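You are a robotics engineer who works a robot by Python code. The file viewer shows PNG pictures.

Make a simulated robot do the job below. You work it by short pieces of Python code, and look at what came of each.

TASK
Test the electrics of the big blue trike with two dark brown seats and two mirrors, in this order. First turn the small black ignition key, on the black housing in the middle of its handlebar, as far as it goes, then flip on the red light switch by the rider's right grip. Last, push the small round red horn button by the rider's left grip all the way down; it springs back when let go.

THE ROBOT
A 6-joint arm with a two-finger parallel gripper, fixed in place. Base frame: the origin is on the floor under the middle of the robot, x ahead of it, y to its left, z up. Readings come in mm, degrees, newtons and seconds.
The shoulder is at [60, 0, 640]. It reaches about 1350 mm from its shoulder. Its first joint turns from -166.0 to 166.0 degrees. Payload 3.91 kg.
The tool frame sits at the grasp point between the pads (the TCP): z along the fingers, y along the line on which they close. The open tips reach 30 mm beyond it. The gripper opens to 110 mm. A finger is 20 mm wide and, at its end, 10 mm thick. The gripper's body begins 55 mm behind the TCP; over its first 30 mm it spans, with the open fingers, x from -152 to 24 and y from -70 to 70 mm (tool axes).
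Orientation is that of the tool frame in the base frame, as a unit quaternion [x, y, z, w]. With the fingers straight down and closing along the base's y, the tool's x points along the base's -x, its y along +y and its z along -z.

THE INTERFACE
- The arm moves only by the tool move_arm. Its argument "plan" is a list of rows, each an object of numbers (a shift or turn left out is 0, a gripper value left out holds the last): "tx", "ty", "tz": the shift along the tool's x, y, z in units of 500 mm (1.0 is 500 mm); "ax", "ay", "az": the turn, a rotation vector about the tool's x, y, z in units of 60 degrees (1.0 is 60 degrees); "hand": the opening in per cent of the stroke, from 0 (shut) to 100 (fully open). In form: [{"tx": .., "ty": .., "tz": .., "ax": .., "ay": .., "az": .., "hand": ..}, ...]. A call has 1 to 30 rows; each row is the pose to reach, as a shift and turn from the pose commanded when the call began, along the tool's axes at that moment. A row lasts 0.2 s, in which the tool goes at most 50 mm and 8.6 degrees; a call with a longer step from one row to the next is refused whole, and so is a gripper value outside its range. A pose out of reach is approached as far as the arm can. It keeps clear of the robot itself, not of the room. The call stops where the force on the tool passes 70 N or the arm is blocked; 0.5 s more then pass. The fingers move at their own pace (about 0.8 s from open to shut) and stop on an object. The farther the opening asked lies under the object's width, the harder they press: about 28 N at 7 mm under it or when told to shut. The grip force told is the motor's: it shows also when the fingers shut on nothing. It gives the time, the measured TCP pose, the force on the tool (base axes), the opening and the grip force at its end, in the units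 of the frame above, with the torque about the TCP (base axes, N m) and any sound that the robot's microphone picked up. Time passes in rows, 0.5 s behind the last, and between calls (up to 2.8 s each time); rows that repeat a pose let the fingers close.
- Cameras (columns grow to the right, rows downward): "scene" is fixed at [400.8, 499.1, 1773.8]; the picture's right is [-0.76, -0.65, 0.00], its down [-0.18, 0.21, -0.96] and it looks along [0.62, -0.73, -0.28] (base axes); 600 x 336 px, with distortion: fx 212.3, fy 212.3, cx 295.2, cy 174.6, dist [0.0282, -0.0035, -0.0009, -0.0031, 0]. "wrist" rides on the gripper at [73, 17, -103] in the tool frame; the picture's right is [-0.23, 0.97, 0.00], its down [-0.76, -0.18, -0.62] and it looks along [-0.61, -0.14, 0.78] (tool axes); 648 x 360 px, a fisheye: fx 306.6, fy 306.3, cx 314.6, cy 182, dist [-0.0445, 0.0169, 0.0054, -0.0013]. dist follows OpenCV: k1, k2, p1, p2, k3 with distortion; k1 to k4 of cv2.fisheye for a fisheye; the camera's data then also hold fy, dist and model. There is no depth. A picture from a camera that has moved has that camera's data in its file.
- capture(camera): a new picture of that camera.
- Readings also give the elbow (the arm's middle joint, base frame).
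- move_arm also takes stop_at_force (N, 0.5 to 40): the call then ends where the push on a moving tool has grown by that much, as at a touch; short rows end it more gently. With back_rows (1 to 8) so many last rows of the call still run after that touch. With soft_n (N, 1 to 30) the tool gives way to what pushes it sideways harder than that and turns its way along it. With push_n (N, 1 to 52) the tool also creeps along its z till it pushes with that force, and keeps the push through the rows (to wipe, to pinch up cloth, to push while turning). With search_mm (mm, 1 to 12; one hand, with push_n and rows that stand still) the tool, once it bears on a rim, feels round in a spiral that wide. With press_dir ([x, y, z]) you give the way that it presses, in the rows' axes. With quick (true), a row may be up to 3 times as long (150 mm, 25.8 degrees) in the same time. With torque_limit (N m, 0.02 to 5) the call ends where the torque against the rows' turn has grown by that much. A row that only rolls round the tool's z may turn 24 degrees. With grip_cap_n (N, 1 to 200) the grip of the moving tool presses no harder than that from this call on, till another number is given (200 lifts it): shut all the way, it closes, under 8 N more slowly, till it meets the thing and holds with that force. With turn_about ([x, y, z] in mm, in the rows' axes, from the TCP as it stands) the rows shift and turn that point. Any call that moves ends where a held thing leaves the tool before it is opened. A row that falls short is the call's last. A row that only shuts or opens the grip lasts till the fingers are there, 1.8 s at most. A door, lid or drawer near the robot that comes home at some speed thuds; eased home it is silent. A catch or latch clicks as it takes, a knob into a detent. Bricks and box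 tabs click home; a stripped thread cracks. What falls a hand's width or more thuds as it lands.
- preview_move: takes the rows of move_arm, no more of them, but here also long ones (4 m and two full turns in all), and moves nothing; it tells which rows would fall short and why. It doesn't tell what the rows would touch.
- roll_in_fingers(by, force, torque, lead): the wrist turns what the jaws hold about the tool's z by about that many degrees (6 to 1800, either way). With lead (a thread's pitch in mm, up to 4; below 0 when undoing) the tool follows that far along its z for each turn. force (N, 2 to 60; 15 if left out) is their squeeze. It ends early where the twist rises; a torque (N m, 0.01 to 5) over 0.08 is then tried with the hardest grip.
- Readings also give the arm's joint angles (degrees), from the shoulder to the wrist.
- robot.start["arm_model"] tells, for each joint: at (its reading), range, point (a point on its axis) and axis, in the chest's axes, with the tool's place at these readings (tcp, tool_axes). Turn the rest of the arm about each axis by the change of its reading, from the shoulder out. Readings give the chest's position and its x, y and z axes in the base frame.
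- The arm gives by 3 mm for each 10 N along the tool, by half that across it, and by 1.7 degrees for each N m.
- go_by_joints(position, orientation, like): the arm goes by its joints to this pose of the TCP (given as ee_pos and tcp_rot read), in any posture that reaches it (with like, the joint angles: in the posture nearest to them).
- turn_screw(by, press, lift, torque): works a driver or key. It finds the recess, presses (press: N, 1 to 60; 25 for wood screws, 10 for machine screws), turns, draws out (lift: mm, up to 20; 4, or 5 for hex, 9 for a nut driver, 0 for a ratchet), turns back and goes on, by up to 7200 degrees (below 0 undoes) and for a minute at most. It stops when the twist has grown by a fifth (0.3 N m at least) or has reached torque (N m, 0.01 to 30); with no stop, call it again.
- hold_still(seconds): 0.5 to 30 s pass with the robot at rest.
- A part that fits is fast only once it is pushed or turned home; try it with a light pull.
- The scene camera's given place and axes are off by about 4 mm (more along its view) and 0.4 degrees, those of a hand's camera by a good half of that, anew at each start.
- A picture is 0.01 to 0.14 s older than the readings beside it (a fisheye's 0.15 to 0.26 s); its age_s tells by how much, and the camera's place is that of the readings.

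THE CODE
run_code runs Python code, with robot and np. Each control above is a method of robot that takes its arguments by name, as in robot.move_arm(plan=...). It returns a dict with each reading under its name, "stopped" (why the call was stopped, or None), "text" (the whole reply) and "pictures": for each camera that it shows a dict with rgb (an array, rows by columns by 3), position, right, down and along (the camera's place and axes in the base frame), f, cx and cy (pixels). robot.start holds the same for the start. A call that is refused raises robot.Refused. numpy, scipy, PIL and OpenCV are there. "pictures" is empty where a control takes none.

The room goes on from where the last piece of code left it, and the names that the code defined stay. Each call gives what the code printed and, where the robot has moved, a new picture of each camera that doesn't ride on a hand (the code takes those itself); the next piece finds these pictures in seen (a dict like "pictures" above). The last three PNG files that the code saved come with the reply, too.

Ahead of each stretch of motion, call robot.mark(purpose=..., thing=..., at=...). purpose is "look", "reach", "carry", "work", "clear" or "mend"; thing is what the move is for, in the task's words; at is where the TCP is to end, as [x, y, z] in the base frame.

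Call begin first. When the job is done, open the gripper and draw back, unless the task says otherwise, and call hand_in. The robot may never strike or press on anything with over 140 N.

Request:
begin()

```text
The code runs in /workdir/runs/start0.
t: 0.0
ee_pos: [174.8, -454.8, 1299.6]
tcp_rot: [0.001, 1.0, 0.0, 0.0]
ft_force: [0.2, 0.0, 0.3]
moment: [0.03, 0.02, -0.02]
opening: 110.0
grip_force: 0.1
joint angles: [76.1, -5.5, 0.0, 70.6, 0.1, 114.8, -76.1]
elbow: [59.8, 10.9, 1235.3]
chest position: [60.6, -1.4, 639.2]
chest axes: [[1.0, -0.0002, -0.0014], [0.0002, 1.0, 0.0016], [0.0014, -0.0016, 1.0]]
at 0 s; pictures: scene
```

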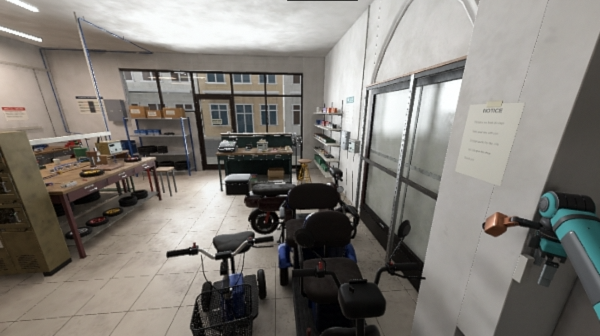

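```python
import numpy as np, cv2
from PIL import Image
s=robot.start
for k,v in s.items():
    if k!='pictures': print(k, v)
for k,p in s['pictures'].items():
    print(k,{a:b for a,b in p.items() if a!='rgb'})
w=robot.capture(camera='wrist')
print(w.keys())
print({a:b for a,b in w.items() if a not in ('pictures','rgb')})
```

```text
stopped None
text t: 0.0
ee_pos: [174.8, -454.8, 1299.6]
tcp_rot: [0.001, 1.0, 0.0, 0.0]
ft_force: [0.2, 0.0, 0.3]
moment: [0.03, 0.02, -0.02]
opening: 110.0
grip_force: 0.1
joint angles: [76.1, -5.5, 0.0, 70.6, 0.1, 114.8, -76.1]
elbow: [59.8, 10.9, 1235.3]
chest position: [60.6, -1.4, 639.2]
chest axes: [[1.0, -0.0002, -0.0014], [0.0002, 1.0, 0.0016], [0.0014, -0.0016, 1.0]]
t 0.0
ee_pos [174.8, -454.8, 1299.6]
tcp_rot [0.001, 1.0, 0.0, 0.0]
ft_force [0.2, 0.0, 0.3]
moment [0.03, 0.02, -0.02]
opening 110.0
grip_force 0.1
joint angles [76.1, -5.5, 0.0, 70.6, 0.1, 114.8, -76.1]
elbow [59.8, 10.9, 1235.3]
chest position [60.6, -1.4, 639.2]
chest axes [[1.0, -0.0002, -0.0014], [0.0002, 1.0, 0.0016], [0.0014, -0.0016, 1.0]]
arm_model {'at': [76.15, -5.47, 0.0, 70.61, 0.11, 114.75, -76.06], 'range': [[-164.0, 164.0], [-84.0, 118.0], [0.0, 0.0], [2.0, 147.0], [-164.0, 164.0], [-115.0, 115.0], [-172.0, 172.0]], 'point': [[-0.7, 0.8, -149.4], [-0.9, 1.0, 0.6], [-5.2, 17.8, 177.6], [-4.2, 12.2, 595.1], [29.0, -123.0, 710.9], [109.6, -450.6, 868.0], [109.9, -450.8, 798.0]], 'axis': [[0.0014, -0.0016, -1.0], [0.9709, 0.2394, 0.0009], [0.0, 0.0, 0.0], [0.9709, 0.2394, 0.0009], [0.2167, -0.8803, 0.4222], [0.9707, 0.2402, 0.0028], [0.0036, -0.003, -1.0]], 'slides': [False, False, False, False, False, False, False], 'tcp': [110.4, -451.2, 663.0], 'tool_axes': [[-1.0, 0.0007, -0.0036], [0.0007, 1.0, -0.003], [0.0036, -0.003, -1.0]]}
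scene {'position': array([ 400.8,  499.1, 1773.8]), 'right': array([-0.7599, -0.6501,  0.    ]), 'down': array([-0.1829,  0.2138, -0.9596]), 'along': array([ 0.6238, -0.7292, -0.2814]), 'f': 212.3, 'cx': 295.2, 'cy': 174.6, 'fy': 212.3, 'dist': array([ 0.0282, -0.0035, -0.0009, -0.0031,  0.    ]), 'model': 'radial', 'age_s': 0.072}
wrist {'position': array([ 101.6, -439.6, 1404.2]), 'right': array([ 2.286e-01,  9.735e-01, -2.000e-04]), 'down': array([ 0.7596, -0.1782,  0.6255]), 'along': array([ 0.6089, -0.1432, -0.7802]), 'f': 306.6, 'cx': 314.6, 'cy': 182.0, 'fy': 306.3, 'dist': array([-0.0445,  0.0169,  0.0054, -0.0013]), 'model': 'fisheye', 'age_s': 0.179}
dict_keys(['stopped', 'text', 'taken', 'pictures'])
{'stopped': None, 'text': 'taken', 'taken': ''}
at 0 s; pictures: none, as the robot has not moved
```

```python
wp=w['pictures']['wrist']
sp=s['pictures']['scene']
def sv(name,rgb,box=None,k=2):
    im=Image.fromarray(np.asarray(rgb).astype(np.uint8))
    if box: im=im.crop(box)
    im=im.resize((int(im.width*k),int(im.height*k)),Image.LANCZOS)
    im.save(name)
sv('w0.png',wp['rgb'],k=2)
sv('s0.png',sp['rgb'],k=2.5)
sv('s0c.png',sp['rgb'],(250,170,450,336),k=6)
```

```text
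at 0 s; pictures: w0.png, s0.png, s0c.png
```

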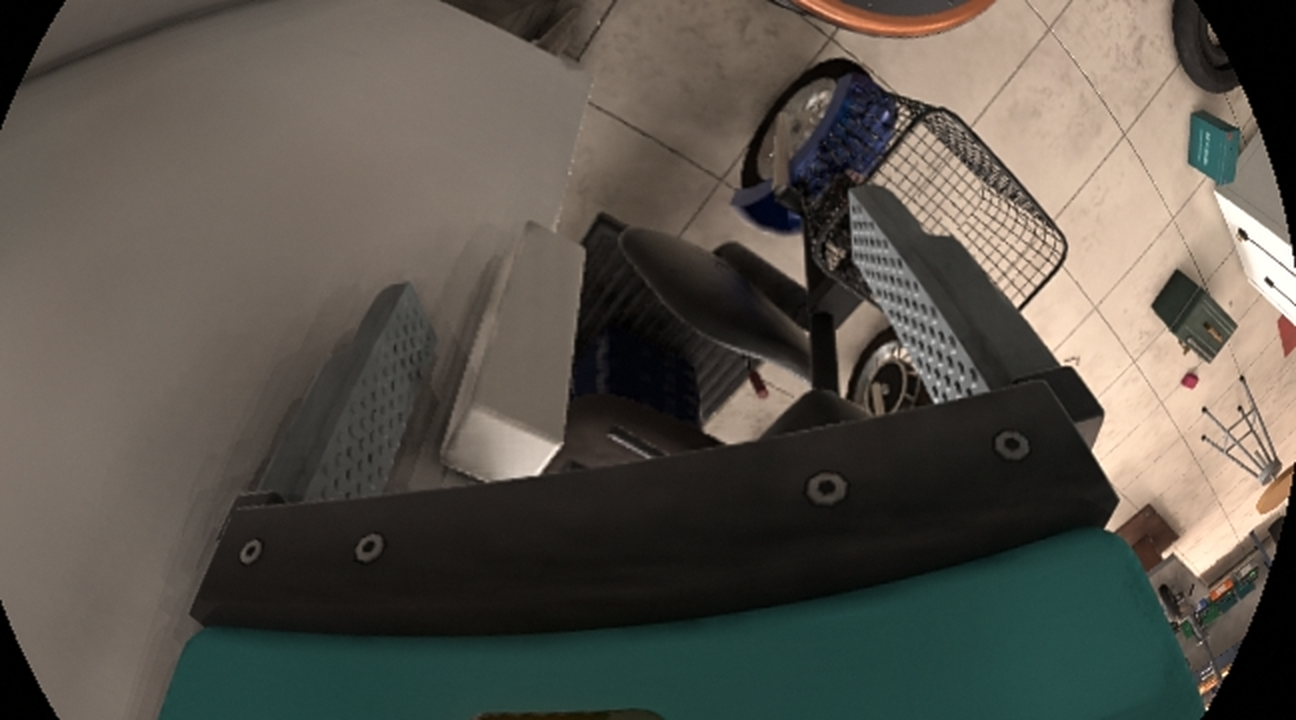

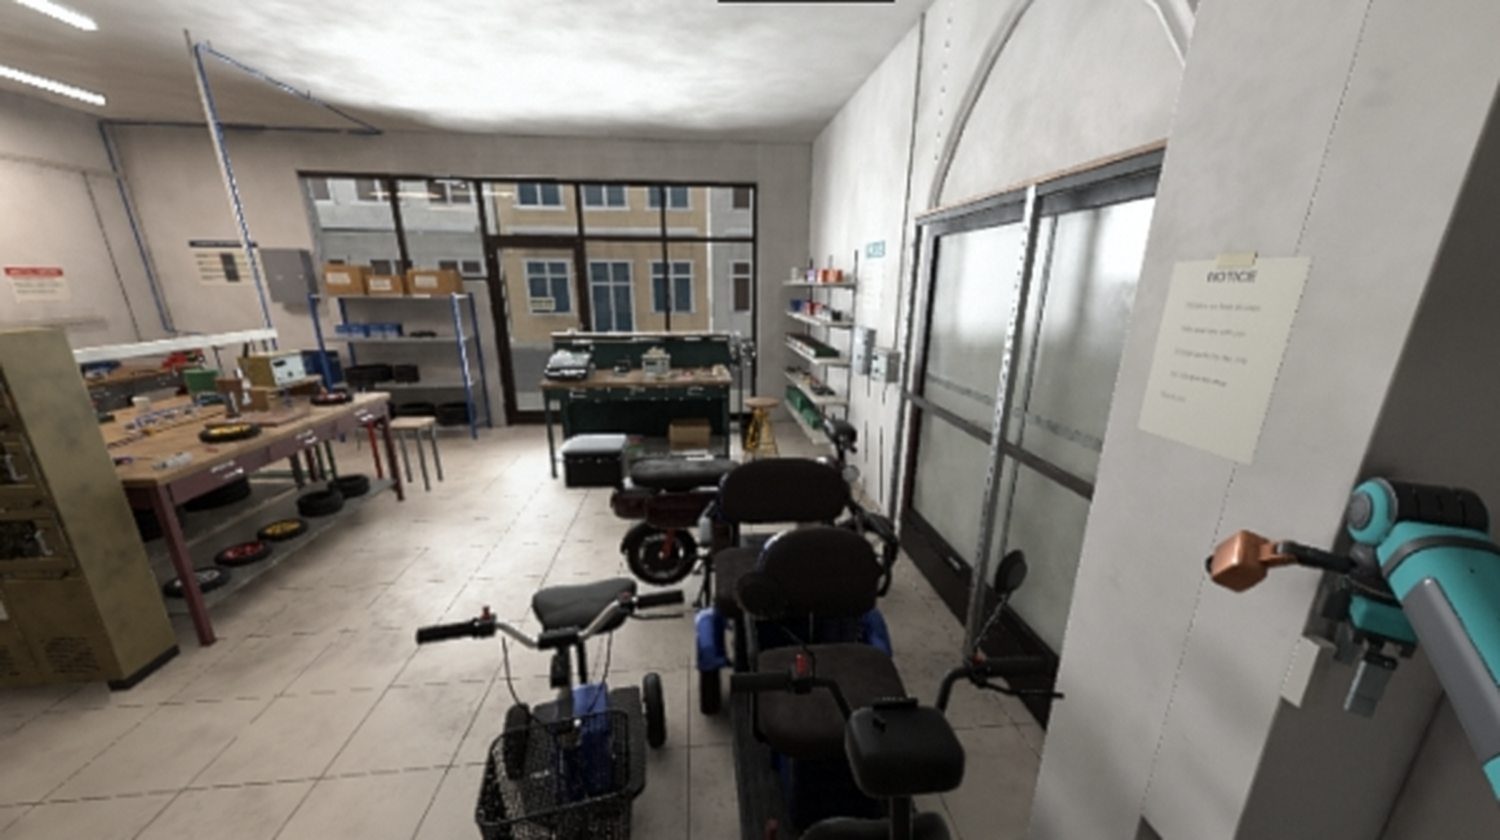

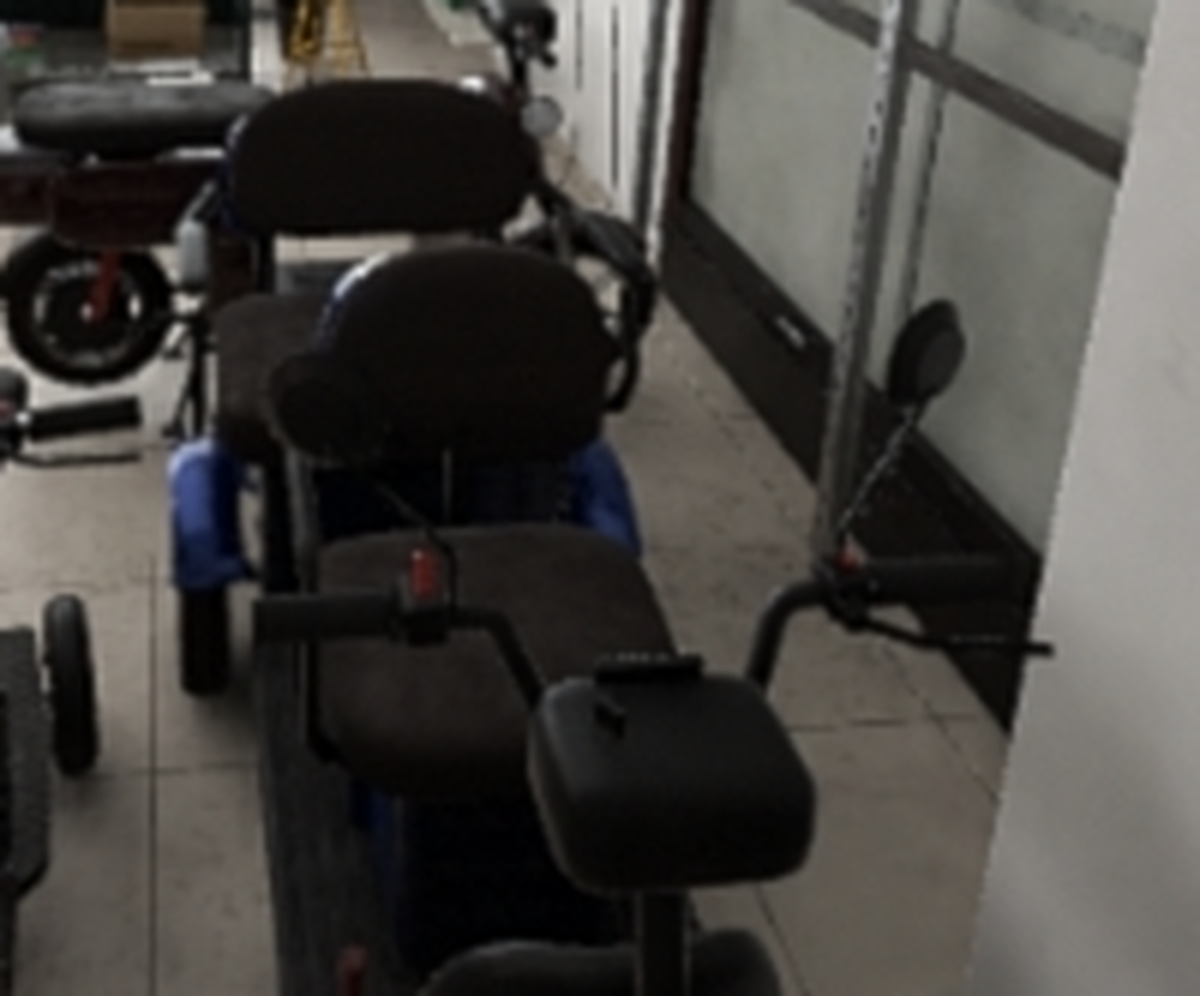

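```python
from scipy.spatial.transform import Rotation as Rot
np.set_printoptions(precision=2,suppress=True,linewidth=150)
def Kof(p): return np.array([[p['f'],0,p['cx']],[0,p['fy'],p['cy']],[0,0,1.]])
def Rof(p): return np.array([p['right'],p['down'],p['along']],float).T
def ray(p,u,v):
    pt=np.array([[[u,v]]],float)
    if p['model']=='fisheye': n=cv2.fisheye.undistortPoints(pt,Kof(p),np.array(p['dist'],float))[0,0]
    else: n=cv2.undistortPoints(pt,Kof(p),np.array(p['dist'],float))[0,0]
    d=Rof(p)@np.array([n[0],n[1],1.]); return np.array(p['position'],float),d/np.linalg.norm(d)
def proj(p,P):
    P=np.atleast_2d(np.array(P,float)); c=(P-np.array(p['position']))@Rof(p)
    if p['model']=='fisheye':
        r=np.hypot(c[:,0],c[:,1]); th=np.arctan2(r,c[:,2]); k=p['dist']
        td=th*(1+k[0]*th**2+k[1]*th**4+k[2]*th**6+k[3]*th**8)
        return np.c_[p['cx']+p['f']*td*c[:,0]/np.maximum(r,1e-9),p['cy']+p['fy']*td*c[:,1]/np.maximum(r,1e-9)]
    return cv2.projectPoints(c.reshape(-1,1,3),np.zeros(3),np.zeros(3),Kof(p),np.array(p['dist'],float))[0].reshape(-1,2)
def atz(p,u,v,z):
    o,d=ray(p,u,v); return o+d*(z-o[2])/d[2]
def tri(rays):
    A=np.zeros((3,3));b=np.zeros(3)
    for o,d in rays:
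        M=np.eye(3)-np.outer(d,d);A+=M;b+=M@o
    X=np.linalg.solve(A,b)
    return X,[float(np.linalg.norm(np.cross(X-o,d))) for o,d in rays]
def br(rgb,g=0.5): return (255*(np.asarray(rgb)/255.)**g).astype(np.uint8)
for n,(u,v) in dict(key=(351.5,289),sw=(320.3,265),horn=(391.3,263),mirL=(404,228),mirR=(304,238),hous=(361,294),gripR=(293,273),gripL=(419,266),lever=(425,278)).items():
    print(n,[atz(sp,u,v,z) for z in (900,1000,1100,1200)])
print('floor pts',atz(sp,284,285,0),atz(sp,258,298,0),atz(sp,413,335,0))
print(proj(sp,[s['ee_pos'],wp['position']]))
sv('s0c.png',br(sp['rgb']),(280,210,440,336),k=8)
sv('w0.png',br(wp['rgb'],.6),k=2)
sv('s0d.png',br(sp['rgb'],.7),(400,130,600,336),k=5)
```

```text
key [array([ 757.84, -365.3 ,  900.  ]), array([ 716.98, -266.37, 1000.  ]), array([ 676.12, -167.45, 1100.  ]), array([ 635.26,  -68.52, 1200.  ])]
sw [array([ 979.73, -408.73,  900.  ]), array([ 913.47, -304.83, 1000.  ]), array([ 847.22, -200.94, 1100.  ]), array([ 780.96,  -97.05, 1200.  ])]
horn [array([ 665.32, -703.13,  900.  ]), array([ 635.04, -565.55, 1000.  ]), array([ 604.77, -427.96, 1100.  ]), array([ 574.5 , -290.37, 1200.  ])]
mirL [array([  718.59, -1188.42,   900.  ]), array([ 682.22, -995.29, 1000.  ]), array([ 645.85, -802.17, 1100.  ]), array([ 609.48, -609.05, 1200.  ])]
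mirR [array([1228.49, -567.11,  900.  ]), array([1133.77, -445.09, 1000.  ]), array([1039.04, -323.07, 1100.  ]), array([ 944.32, -201.05, 1200.  ])]
hous [array([ 707.77, -367.61,  900.  ]), array([ 672.64, -268.43, 1000.  ]), array([ 637.51, -169.24, 1100.  ]), array([ 602.38,  -70.05, 1200.  ])]
gripR [array([1060.59, -254.25,  900.  ]), array([ 985.08, -168.03, 1000.  ]), array([ 909.57,  -81.82, 1100.  ]), array([ 834.06,    4.4 , 1200.  ])]
gripL [array([ 534.12, -783.53,  900.  ]), array([ 518.86, -636.74, 1000.  ]), array([ 503.6 , -489.95, 1100.  ]), array([ 488.34, -343.17, 1200.  ])]
lever [array([ 488.47, -699.06,  900.  ]), array([ 478.44, -561.94, 1000.  ]), array([ 468.41, -424.82, 1100.  ]), array([ 458.37, -287.7 , 1200.  ])]
floor pts [1698.05 -836.3     0.  ] [1782.01 -551.4     0.  ] [  527.51 -1152.55    -0.  ]
[[545.05 266.95]
 [599.33 250.32]]
at 0 s; pictures: s0c.png, w0.png, s0d.png
```

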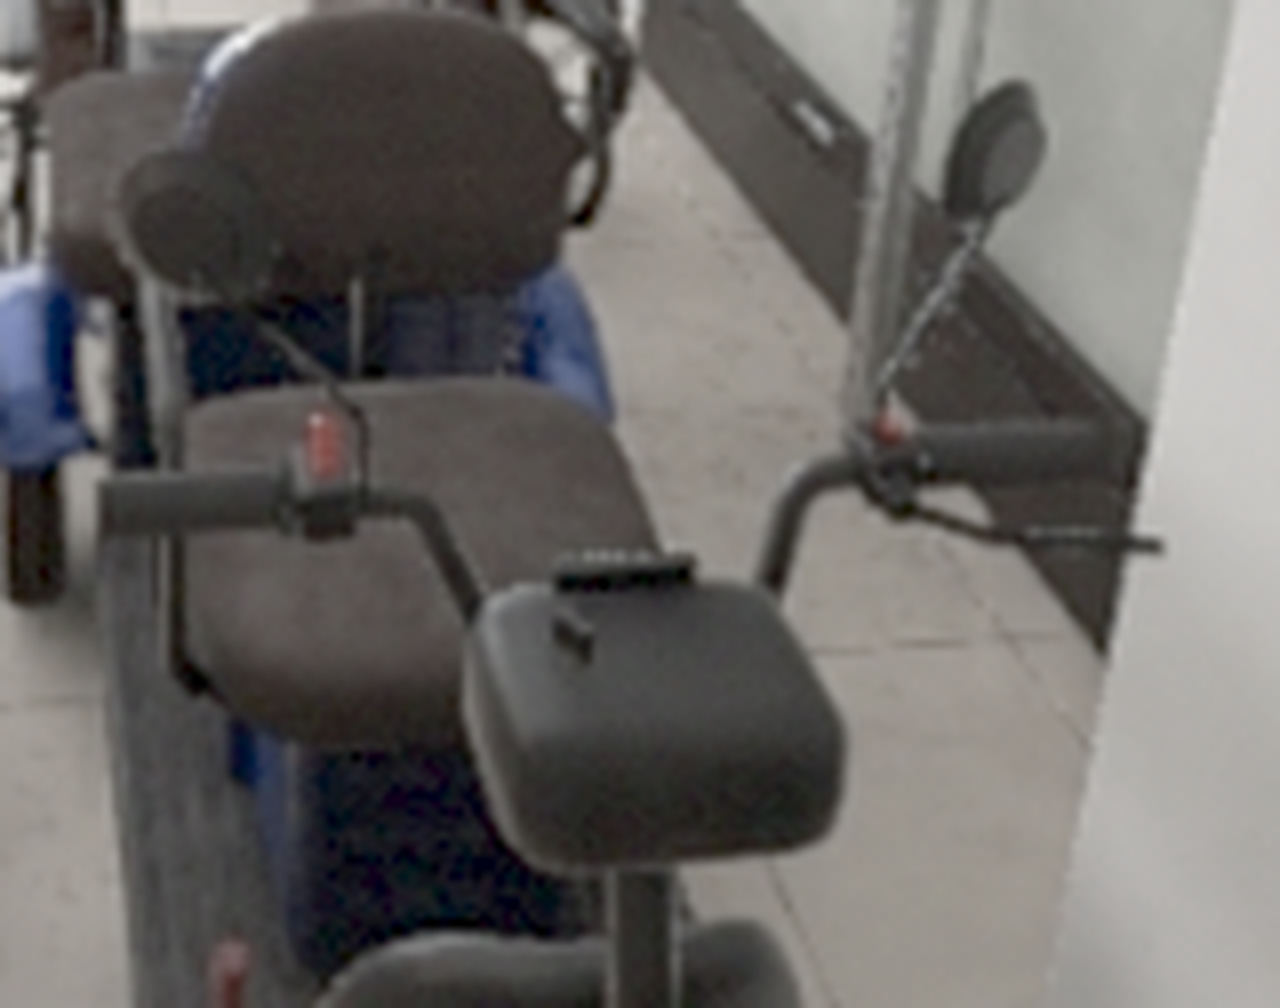

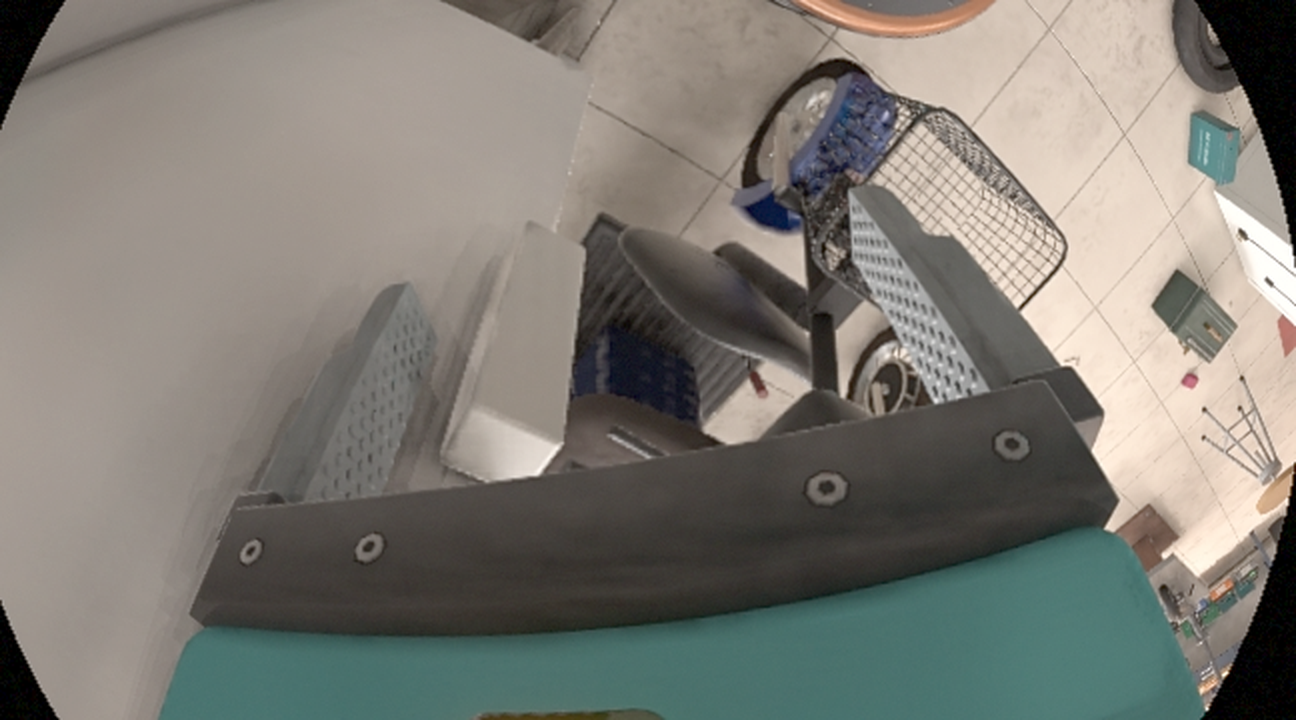

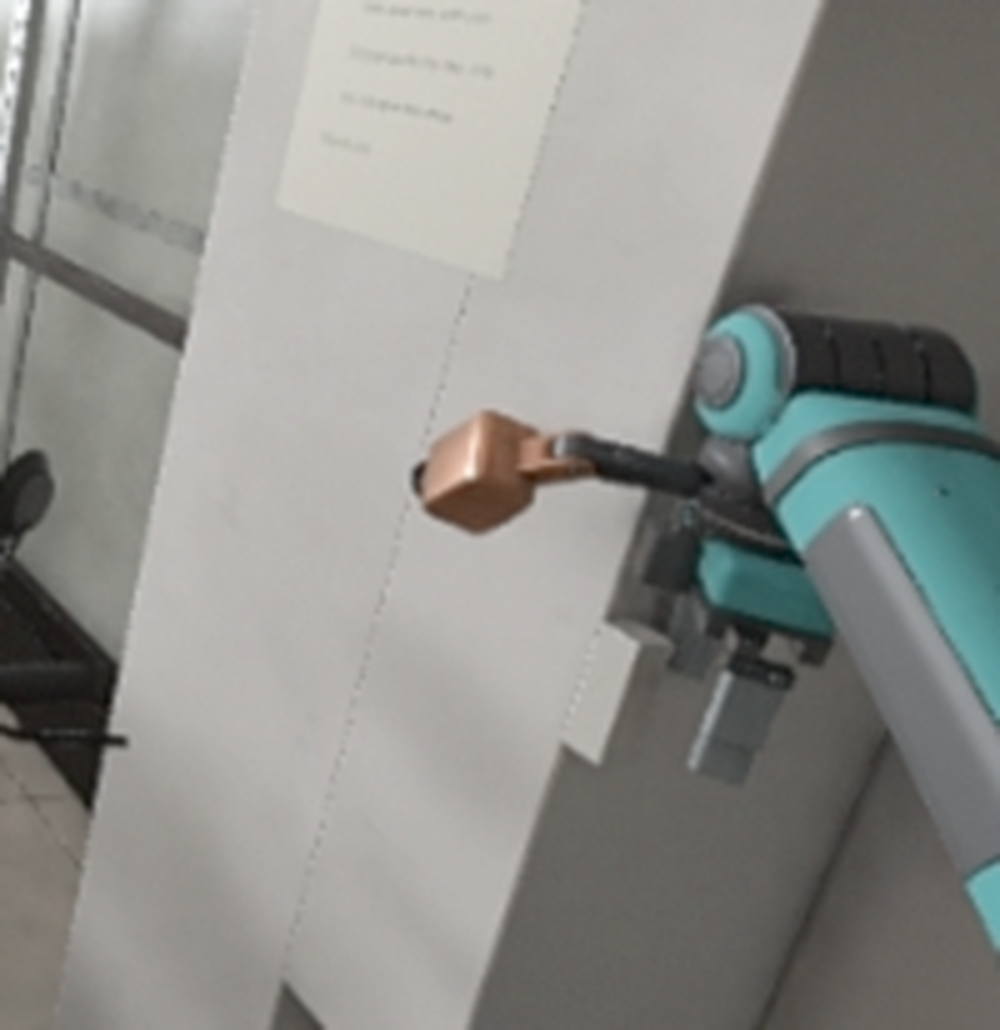

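```python
print('pillar floor',atz(wp,293,35,0),atz(wp,221,0,0))
print('edge rays wrist',[ (atz(wp,278,115,z)) for z in (0,400,800,1000)])
for n,(u,v) in dict(e1=(565,130),e2=(512,279),e3=(494,335),f1=(450,130),f2=(413,335),seam=(493,185)).items():
    o,d=ray(sp,u,v);print(n,d[:2]/np.linalg.norm(d[:2]),d)
# box corners
print(tri([ray(sp,519.6,283),ray(wp,265,111)]))
print(tri([ray(sp,519.6,283),ray(wp,292,125)]))
print(tri([ray(sp,528,259),ray(wp,281,221)]))
print(tri([ray(sp,528,259),ray(wp,221,229)]))
print(tri([ray(sp,512,279),ray(wp,292,125)]))
# orange thing
o,d=ray(sp,496,224);print([o+d*(y-o[1])/d[1] for y in (-420,-455,-490)])
# red lever low + stem
print(tri([ray(sp,308.7,329),ray(wp,381,197)]))
print('stem',tri([ray(sp,360,319),ray(wp,412,195)]))
print('front wheel',atz(wp,400,65,200))
sv('w0c.png',br(wp['rgb'],.6),(200,80,480,260),k=5)
```

```text
pillar floor [ 342.62 -597.19    0.  ] [  77.7  -867.28    0.  ]
edge rays wrist [array([ 728.39, -778.78,    0.  ]), array([ 549.84, -682.16,  400.  ]), array([ 371.29, -585.54,  800.  ]), array([ 282.02, -537.23, 1000.  ])]
e1 [-0.18 -0.98] [-0.18 -0.98 -0.05]
e2 [-0.17 -0.98] [-0.15 -0.85 -0.5 ]
e3 [-0.18 -0.98] [-0.13 -0.76 -0.64]
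f1 [ 0.09 -1.  ] [ 0.09 -0.99 -0.07]
f2 [ 0.08 -1.  ] [ 0.05 -0.68 -0.73]
seam [-0.06 -1.  ] [-0.06 -0.97 -0.24]
(array([ 199.29, -505.12, 1181.07]), [4.380963115328178, 4.380963115328269])
(array([ 206.49, -482.42, 1196.53]), [1.2629397953637493, 1.26293979536388])
(array([ 207.63, -482.28, 1295.54]), [0.1790112518599686, 0.17901125186007627])
(array([ 205.49, -514.86, 1287.42]), [7.670071495538634, 7.670071495538599])
(array([ 217.59, -487.76, 1192.11]), [10.022658569120454, 10.022658569120496])
[array([ 309.96, -420.  , 1415.36]), array([ 306.5 , -455.  , 1401.71]), array([ 303.04, -490.  , 1388.06])]
(array([1015.81, -357.93,  423.68]), [1.1987866166272056, 1.1987866166270447])
stem (array([ 675.37, -307.11,  811.38]), [6.610378287846059, 6.610378287845971])
front wheel [ 519.25 -176.27  200.  ]
at 0 s; pictures: w0c.png
```

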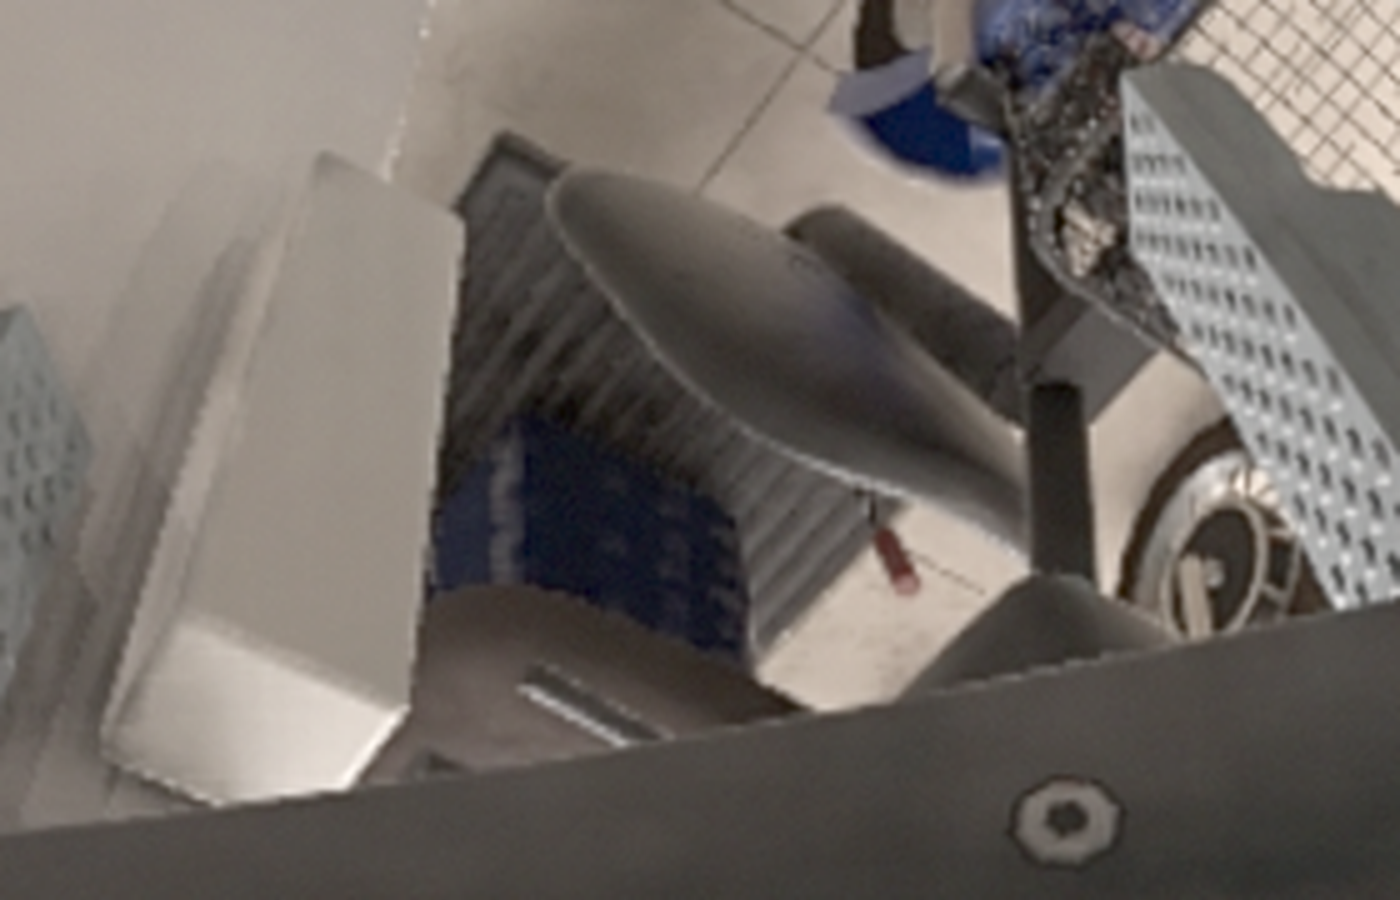

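```python
for uv in [(221,229),(236,204),(281,221),(270,238)]: print(uv,atz(wp,*uv,1295))
print(atz(wp,265,111,1194),atz(wp,292,125,1194))
from scipy.interpolate import PchipInterpolator, CubicSpline
from scipy.spatial.transform import Slerp
state={'p':np.array(s['ee_pos'],float),'R':Rot.from_quat(s['tcp_rot']),'last':s}
Rdown=Rot.from_quat([0,1,0,0])
def Ryaw(cw): return Rot.from_euler('z',-cw,degrees=True)*Rdown
def rows_from(poses,hands=None):
    p0,R0=state['p'],state['R'];rows=[]
    for i,(p,R) in enumerate(poses):
        t=R0.inv().apply(np.array(p)-p0)/500;a=np.degrees((R0.inv()*R).as_rotvec())/60
        r=dict(tx=float(t[0]),ty=float(t[1]),tz=float(t[2]),ax=float(a[0]),ay=float(a[1]),az=float(a[2]))
        if hands is not None and hands[i] is not None: r['hand']=float(hands[i])
        rows.append(r)
    return rows
def path(wps,vmax=42,wmax=7.5,ease=True,nmin=1):
    # wps: list of (p,R); smooth path from the commanded pose
    P=[state['p']]+[np.array(a,float) for a,b in wps];Rs=[state['R']]+[b for a,b in wps]
    rv=np.array([(Rs[0].inv()*r).as_rotvec() for r in Rs]);P=np.array(P)
    d=[max(np.linalg.norm(P[i+1]-P[i])/vmax,np.degrees((Rs[i].inv()*Rs[i+1]).magnitude())/wmax,1e-3) for i in range(len(P)-1)]
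    u=np.r_[0,np.cumsum(d)]
    fp=PchipInterpolator(u,P);fr=PchipInterpolator(u,rv)
    uu=np.linspace(0,u[-1],1000);pp=fp(uu);rr=fr(uu)
    c=np.r_[0,np.cumsum(np.maximum(np.linalg.norm(np.diff(pp,axis=0),axis=1)/vmax,np.degrees(np.linalg.norm(np.diff(rr,axis=0),axis=1))/wmax))]
    L=c[-1];n=max(nmin,int(np.ceil(L)))
    while True:
        wgt=np.ones(n)
        if ease and n>=4: wgt[0]=.4;wgt[-1]=.35;wgt[1]=.8;wgt[-2]=.75
        st=wgt/wgt.sum()*L
        if st.max()<=1.0001:break
        n+=1
    us=np.interp(np.cumsum(st),c,uu)
    return [(fp(x),Rs[0]*Rot.from_rotvec(fr(x))) for x in us]
def go(poses,hands=None,**kw):
    r=robot.move_arm(plan=rows_from(poses,hands),**kw)
    state['last']=r
    if r['stopped'] is None and not any(k in kw for k in ('push_n','soft_n')):
        state['p'],state['R']=np.array(poses[-1][0],float),poses[-1][1]
    else:
        state['p'],state['R']=np.array(r['ee_pos'],float),Rot.from_quat(r['tcp_rot'])
    print(r['text']);return r
ps=path([((166,-450,1335),Ryaw(0)),((185,-370,1350),Ryaw(0)),((360,-270,1310),Ryaw(18)),((590,-240,1210),Ryaw(42))])
for p,R in ps: print(p,np.degrees((Rdown.inv()*R).as_rotvec()))
print(robot.preview_move(plan=rows_from(ps))['text'])
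```

```text
(221, 229) [ 207.29 -517.17 1295.  ]
(236, 204) [ 191.57 -501.02 1295.  ]
(281, 221) [ 207.94 -482.36 1295.  ]
(270, 238) [ 219.58 -492.45 1295.  ]
[ 189.59 -499.07 1194.  ] [ 206.48 -482.28 1194.  ]
[ 170.2  -454.04 1315.31] [0.   0.   0.06]
[ 167.35 -439.59 1340.67] [0. 0. 0.]
[ 175.39 -400.12 1347.91] [0. 0. 0.]
[ 189.63 -362.02 1349.78] [0.   0.   0.11]
[ 218.03 -333.07 1345.37] [0.   0.   2.37]
[ 251.87 -311.18 1338.15] [0.   0.   5.93]
[ 287.89 -293.68 1329.49] [0.   0.   9.99]
[ 325.14 -279.66 1319.79] [ 0.    0.   14.21]
[ 363.28 -269.27 1309.03] [ 0.    0.   18.34]
[ 401.47 -261.22 1296.52] [ 0.   0.  22.3]
[ 439.2  -254.17 1282.17] [ 0.    0.   26.22]
[ 476.52 -248.35 1266.28] [ 0.    0.   30.11]
[ 513.48 -243.93 1249.13] [ 0.    0.   33.98]
[ 550.1  -241.11 1230.94] [ 0.    0.   37.81]
[ 577.34 -240.11 1216.75] [ 0.    0.   40.67]
[ 590. -240. 1210.] [ 0.  0. 42.]
would fall short: row 1, 2, 3, 4, 5, 6, 7, 8, 9 (row 1: joint 5 at its end (1 is at the shoulder); short by 10.0 mm and 0.0 degrees; another posture of the arm reaches the last pose)
at 0 s; pictures: scene
```

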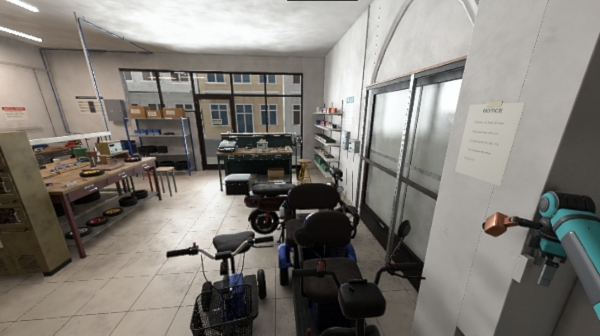

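```python
am=s['arm_model'];chest=np.array(s['chest position']);CA=np.array(s['chest axes']).T
q0=np.array(am['at']);JP=np.array(am['point']);JA=np.array(am['axis']);rng=np.array(am['range'])
def fk(q,allp=False):
    R=np.eye(3);t=np.zeros(3);pts=[]
    for i in range(7):
        pts.append(chest+CA@(R@JP[i]+t))
        if i==2: continue
        Ri=Rot.from_rotvec(JA[i]/np.linalg.norm(JA[i])*np.radians(q[i]-q0[i])).as_matrix()
        t=t+R@(JP[i]-Ri@JP[i]);R=R@Ri
    p=chest+CA@(R@np.array(am['tcp'])+t);Rt=Rot.from_matrix(CA@R@np.array(am['tool_axes']).T)
    return (p,Rt,np.array(pts)) if allp else (p,Rt)
from scipy.optimize import least_squares
def ik(p,R,qi=None):
    qi=q0 if qi is None else np.array(qi,float)
    def f(x):
        q=np.insert(x,2,0);a,b=fk(q);return np.r_[a-p,200*(b*R.inv()).as_rotvec()]
    r=least_squares(f,np.delete(qi,2));return np.insert(r.x,2,0),r.cost
print(fk(q0,True))
def lean(p,cw,deg):
    rad=np.array([p[0]-60,p[1],0.]);rad/=np.linalg.norm(rad)
    ax=np.cross([0,0,-1],rad)
    return Rot.from_rotvec(ax*np.radians(deg))*Ryaw(cw)
for p,cw,l in [((175,-455,1300),0,0),((160,-430,1300),0,0),((160,-430,1300),0,4),((165,-380,1300),0,6),((165,-380,1330),0,10),((230,-320,1280),5,6),((360,-270,1250),18,0),((590,-240,1210),42,0),((735,-310,1100),45,0),((735,-310,960),135,0),((900,-290,1050),45,0),((632,-550,1050),45,0)]:
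    print(p,cw,l,ik(np.array(p,float),lean(p,cw,l)))
```

```text
(array([ 171.84, -453.68, 1301.32]), Rotation.from_matrix(array([[-1.,  0.,  0.],
                            [ 0.,  1., -0.],
                            [-0., -0., -1.]])), array([[  59.69,   -0.36,  489.8 ],
       [  59.7 ,   -0.4 ,  639.8 ],
       [  55.65,   16.12,  816.84],
       [  57.24,    9.85, 1234.33],
       [  90.57, -125.54, 1349.86],
       [ 171.33, -453.41, 1506.33],
       [ 171.53, -453.5 , 1436.32]]))
(175, -455, 1300) 0 0 (array([ 75.77,  -5.31,   0.  ,  70.61,  -0.  , 114.7 , -75.78]), np.float64(1.3183064735753598e-25))
(160, -430, 1300) 0 0 (array([ 76.86,  -7.94,   0.  ,  73.12,  -0.  , 114.82, -76.87]), np.float64(2.661220797366367e-20))
(160, -430, 1300) 0 4 (array([ 76.86,  -9.29,   0.  ,  74.41,  -0.01, 110.88, -76.87]), np.float64(2.3833507015306564e-19))
(165, -380, 1300) 0 6 (array([ 74.5 , -14.24,   0.  ,  78.64,  -0.01, 109.59, -74.51]), np.float64(1.3099669418671605e-25))
(165, -380, 1330) 0 10 (array([ 74.49, -13.94,   0.  ,  74.96,  -0.01, 108.98, -74.51]), np.float64(1.1335037149414165e-24))
(230, -320, 1280) 5 6 (array([ 61.95, -18.04,   0.  ,  83.89,  -0.01, 108.15, -56.96]), np.float64(2.822146617958383e-26))
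(360, -270, 1250) 18 0 (array([ 41.92, -13.74,   0.  ,  83.99,  -0.  , 109.74, -23.93]), np.float64(1.3155885942049205e-25))
(590, -240, 1210) 42 0 (array([ 24.31,   1.77,   0.  ,  73.47,  -0.  , 104.75,  17.68]), np.float64(2.975527999709e-26))
(735, -310, 1100) 45 0 (array([24.63, 15.62,  0.  , 68.  , -0.  , 96.38, 20.36]), np.float64(2.1303814666906483e-26))
(735, -310, 960) 135 0 (array([ 24.62,  14.68,   0.  ,  83.97,  -0.  ,  81.35, 110.36]), np.float64(2.626301767074022e-24))
(900, -290, 1050) 45 0 (array([19.01, 32.54,  0.  , 47.49, -0.  , 99.97, 25.98]), np.float64(9.123597471640218e-24))
(632, -550, 1050) 45 0 (array([43.84, 20.35,  0.  , 66.58, -0.  , 93.07,  1.15]), np.float64(1.5747477124470166e-23))
at 0 s; pictures: none, as the robot has not moved
```

```python
ps=path([((161,-428,1296),Ryaw(0)),((172,-365,1286),Ryaw(0)),((350,-275,1255),Ryaw(17)),((610,-250,1190),Ryaw(42))])
for p,R in ps: print(p,ik(p,R)[0])
pv=robot.preview_move(plan=rows_from(ps))['text'];print(pv)
if 'short' not in pv or 'no row' in pv.lower():
    robot.mark(purpose='reach',thing='ignition key',at=[610,-250,1190])
    r=go(ps)
    w1=robot.capture(camera='wrist')['pictures']['wrist']
    sv('w1.png',br(w1['rgb'],.6),k=2)
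```

```text
[ 165.53 -441.84 1297.92] [ 76.52  -6.85   0.    72.34  -0.   114.5  -76.49]
[ 162.02 -411.02 1293.6 ] [ 76.01  -9.94   0.    75.69  -0.   114.25 -76.02]
[ 169.57 -372.19 1287.51] [ 73.54 -13.46   0.    79.39  -0.   114.07 -73.55]
[ 191.03 -339.91 1280.02] [ 68.86 -15.94   0.    82.21  -0.   113.72 -67.68]
[ 223.76 -317.67 1274.28] [ 62.66 -16.82   0.    83.55  -0.   113.27 -58.44]
[ 259.77 -300.9  1269.13] [ 56.35 -16.72   0.    84.08  -0.   112.63 -48.5 ]
[ 297.24 -287.76 1263.84] [ 50.43 -15.91   0.    84.09  -0.   111.81 -38.72]
[ 335.56 -277.8  1257.73] [ 45.16 -14.53   0.    83.73  -0.   110.79 -29.58]
[ 374.26 -270.94 1249.97] [ 40.7  -12.71   0.    83.15  -0.   109.55 -21.38]
[ 412.97 -265.04 1241.42] [ 36.84 -10.61   0.    82.34  -0.   108.27 -13.81]
[ 451.66 -259.97 1232.29] [ 33.52  -8.29   0.    81.28  -0.   107.    -6.77]
[ 490.33 -255.83 1222.64] [ 30.68  -5.74   0.    79.95  -0.   105.79  -0.21]
[ 528.98 -252.73 1212.52] [ 28.27  -3.     0.    78.33  -0.   104.67   5.91]
[ 567.59 -250.76 1201.99] [ 26.24  -0.07   0.    76.39  -0.   103.68  11.66]
[ 596.52 -250.08 1193.86] [ 24.94   2.24   0.    74.72  -0.   103.04  15.75]
[ 610. -250. 1190.] [ 24.4    3.35   0.    73.87  -0.   102.77  17.59]
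every row is in reach
t: 4.5
ee_pos: [607.9, -249.5, 1191.5]
tcp_rot: [0.356, 0.935, -0.001, 0.003]
ft_force: [0.5, -0.5, 0.5]
moment: [-0.02, 0.01, 0.0]
opening: 110.0
grip_force: 0.0
joint angles: [24.4, 2.6, 0.0, 74.3, 0.0, 102.6, 17.3]
elbow: [128.9, -31.0, 1226.7]
joints allow a turn about the tool's z of: [140.0, -170.0]
chest position: [62.6, -1.3, 639.4]
chest axes: [[1.0, 0.0, -0.0029], [0.0, 1.0, 0.0009], [0.0029, -0.0009, 1.0]]
at 4 s; pictures: scene, w1.png
```

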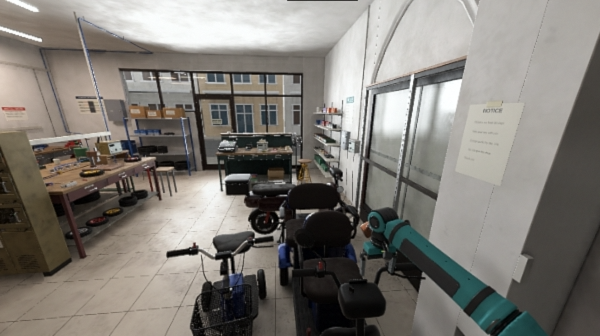

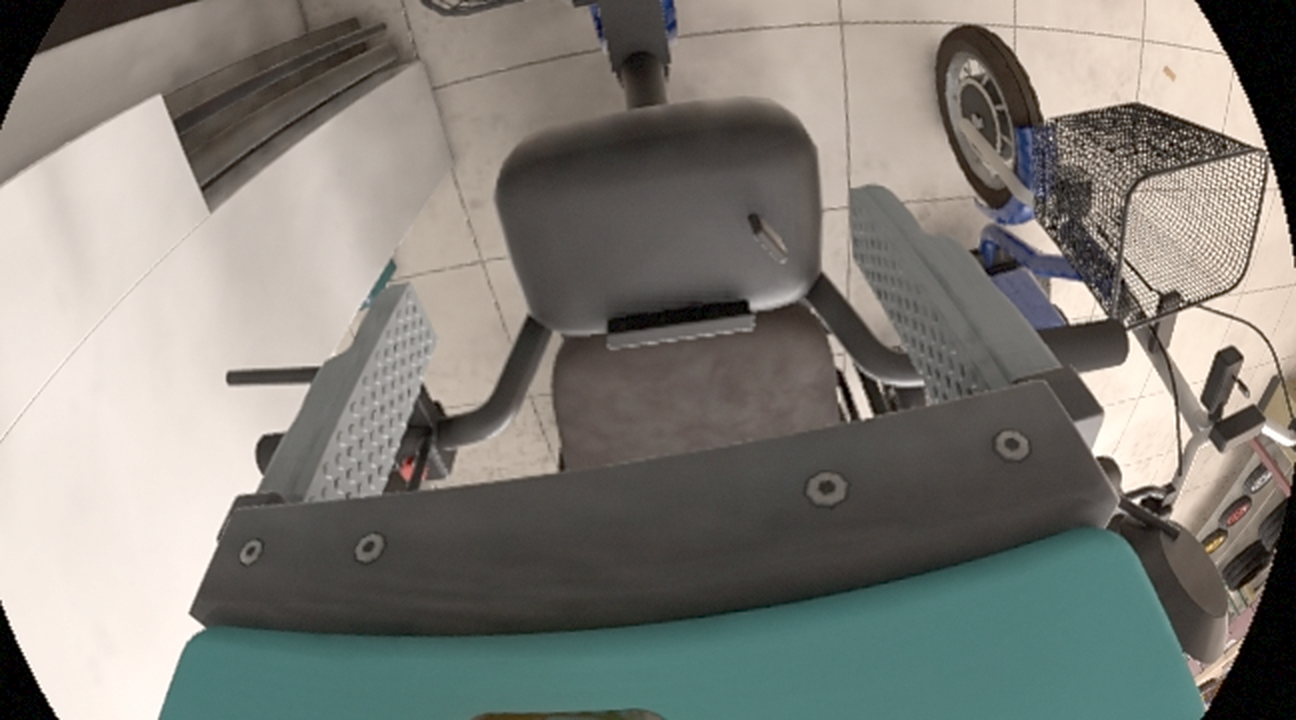

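```python
def stack(cam,n=6):
    ps_=[robot.capture(camera=cam)['pictures'][cam] for _ in range(n)]
    p=dict(ps_[-1]);p['rgb']=np.mean([q['rgb'].astype(float) for q in ps_],axis=0);return p
def zoom(name,p,box,k,g=.6,marks=None):
    im=Image.fromarray(br(p['rgb'],g)).crop(box);im=im.resize((im.width*k,im.height*k),Image.BICUBIC)
    a=np.array(im).copy()
    st=10 if box[2]-box[0]>50 else 5
    for u in range((box[0]//st+1)*st,box[2],st):
        x=int((u-box[0]+.5)*k);cv2.line(a,(x,0),(x,10),(255,255,0),1);cv2.putText(a,str(u),(x-12,24),0,.4,(255,255,0),1)
    for v in range((box[1]//st+1)*st,box[3],st):
        y=int((v-box[1]+.5)*k);cv2.line(a,(0,y),(10,y),(255,255,0),1);cv2.putText(a,str(v),(12,y+4),0,.4,(255,255,0),1)
    if marks is not None:
        for u,v in marks: cv2.circle(a,(int((u-box[0]+.5)*k),int((v-box[1]+.5)*k)),3,(0,255,0),-1)
    Image.fromarray(a).save(name)
w1=stack('wrist');s1=stack('scene')
print({k:v for k,v in w1.items() if k!='rgb'})
zoom('a.png',w1,(355,95,415,175),14)
zoom('b.png',s1,(335,272,390,322),20,.5)
zoom('c.png',w1,(170,180,260,260),12)
```

```text
{'position': array([ 564.5, -187.1, 1295. ]), 'right': array([0.82, 0.57, 0.  ]), 'down': array([ 0.45, -0.64,  0.63]), 'along': array([ 0.36, -0.51, -0.78]), 'f': 306.6, 'cx': 314.6, 'cy': 182.0, 'fy': 306.3, 'dist': array([-0.04,  0.02,  0.01, -0.  ]), 'model': 'fisheye', 'age_s': 0.185}
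at 4 s; pictures: a.png, b.png, c.png
```

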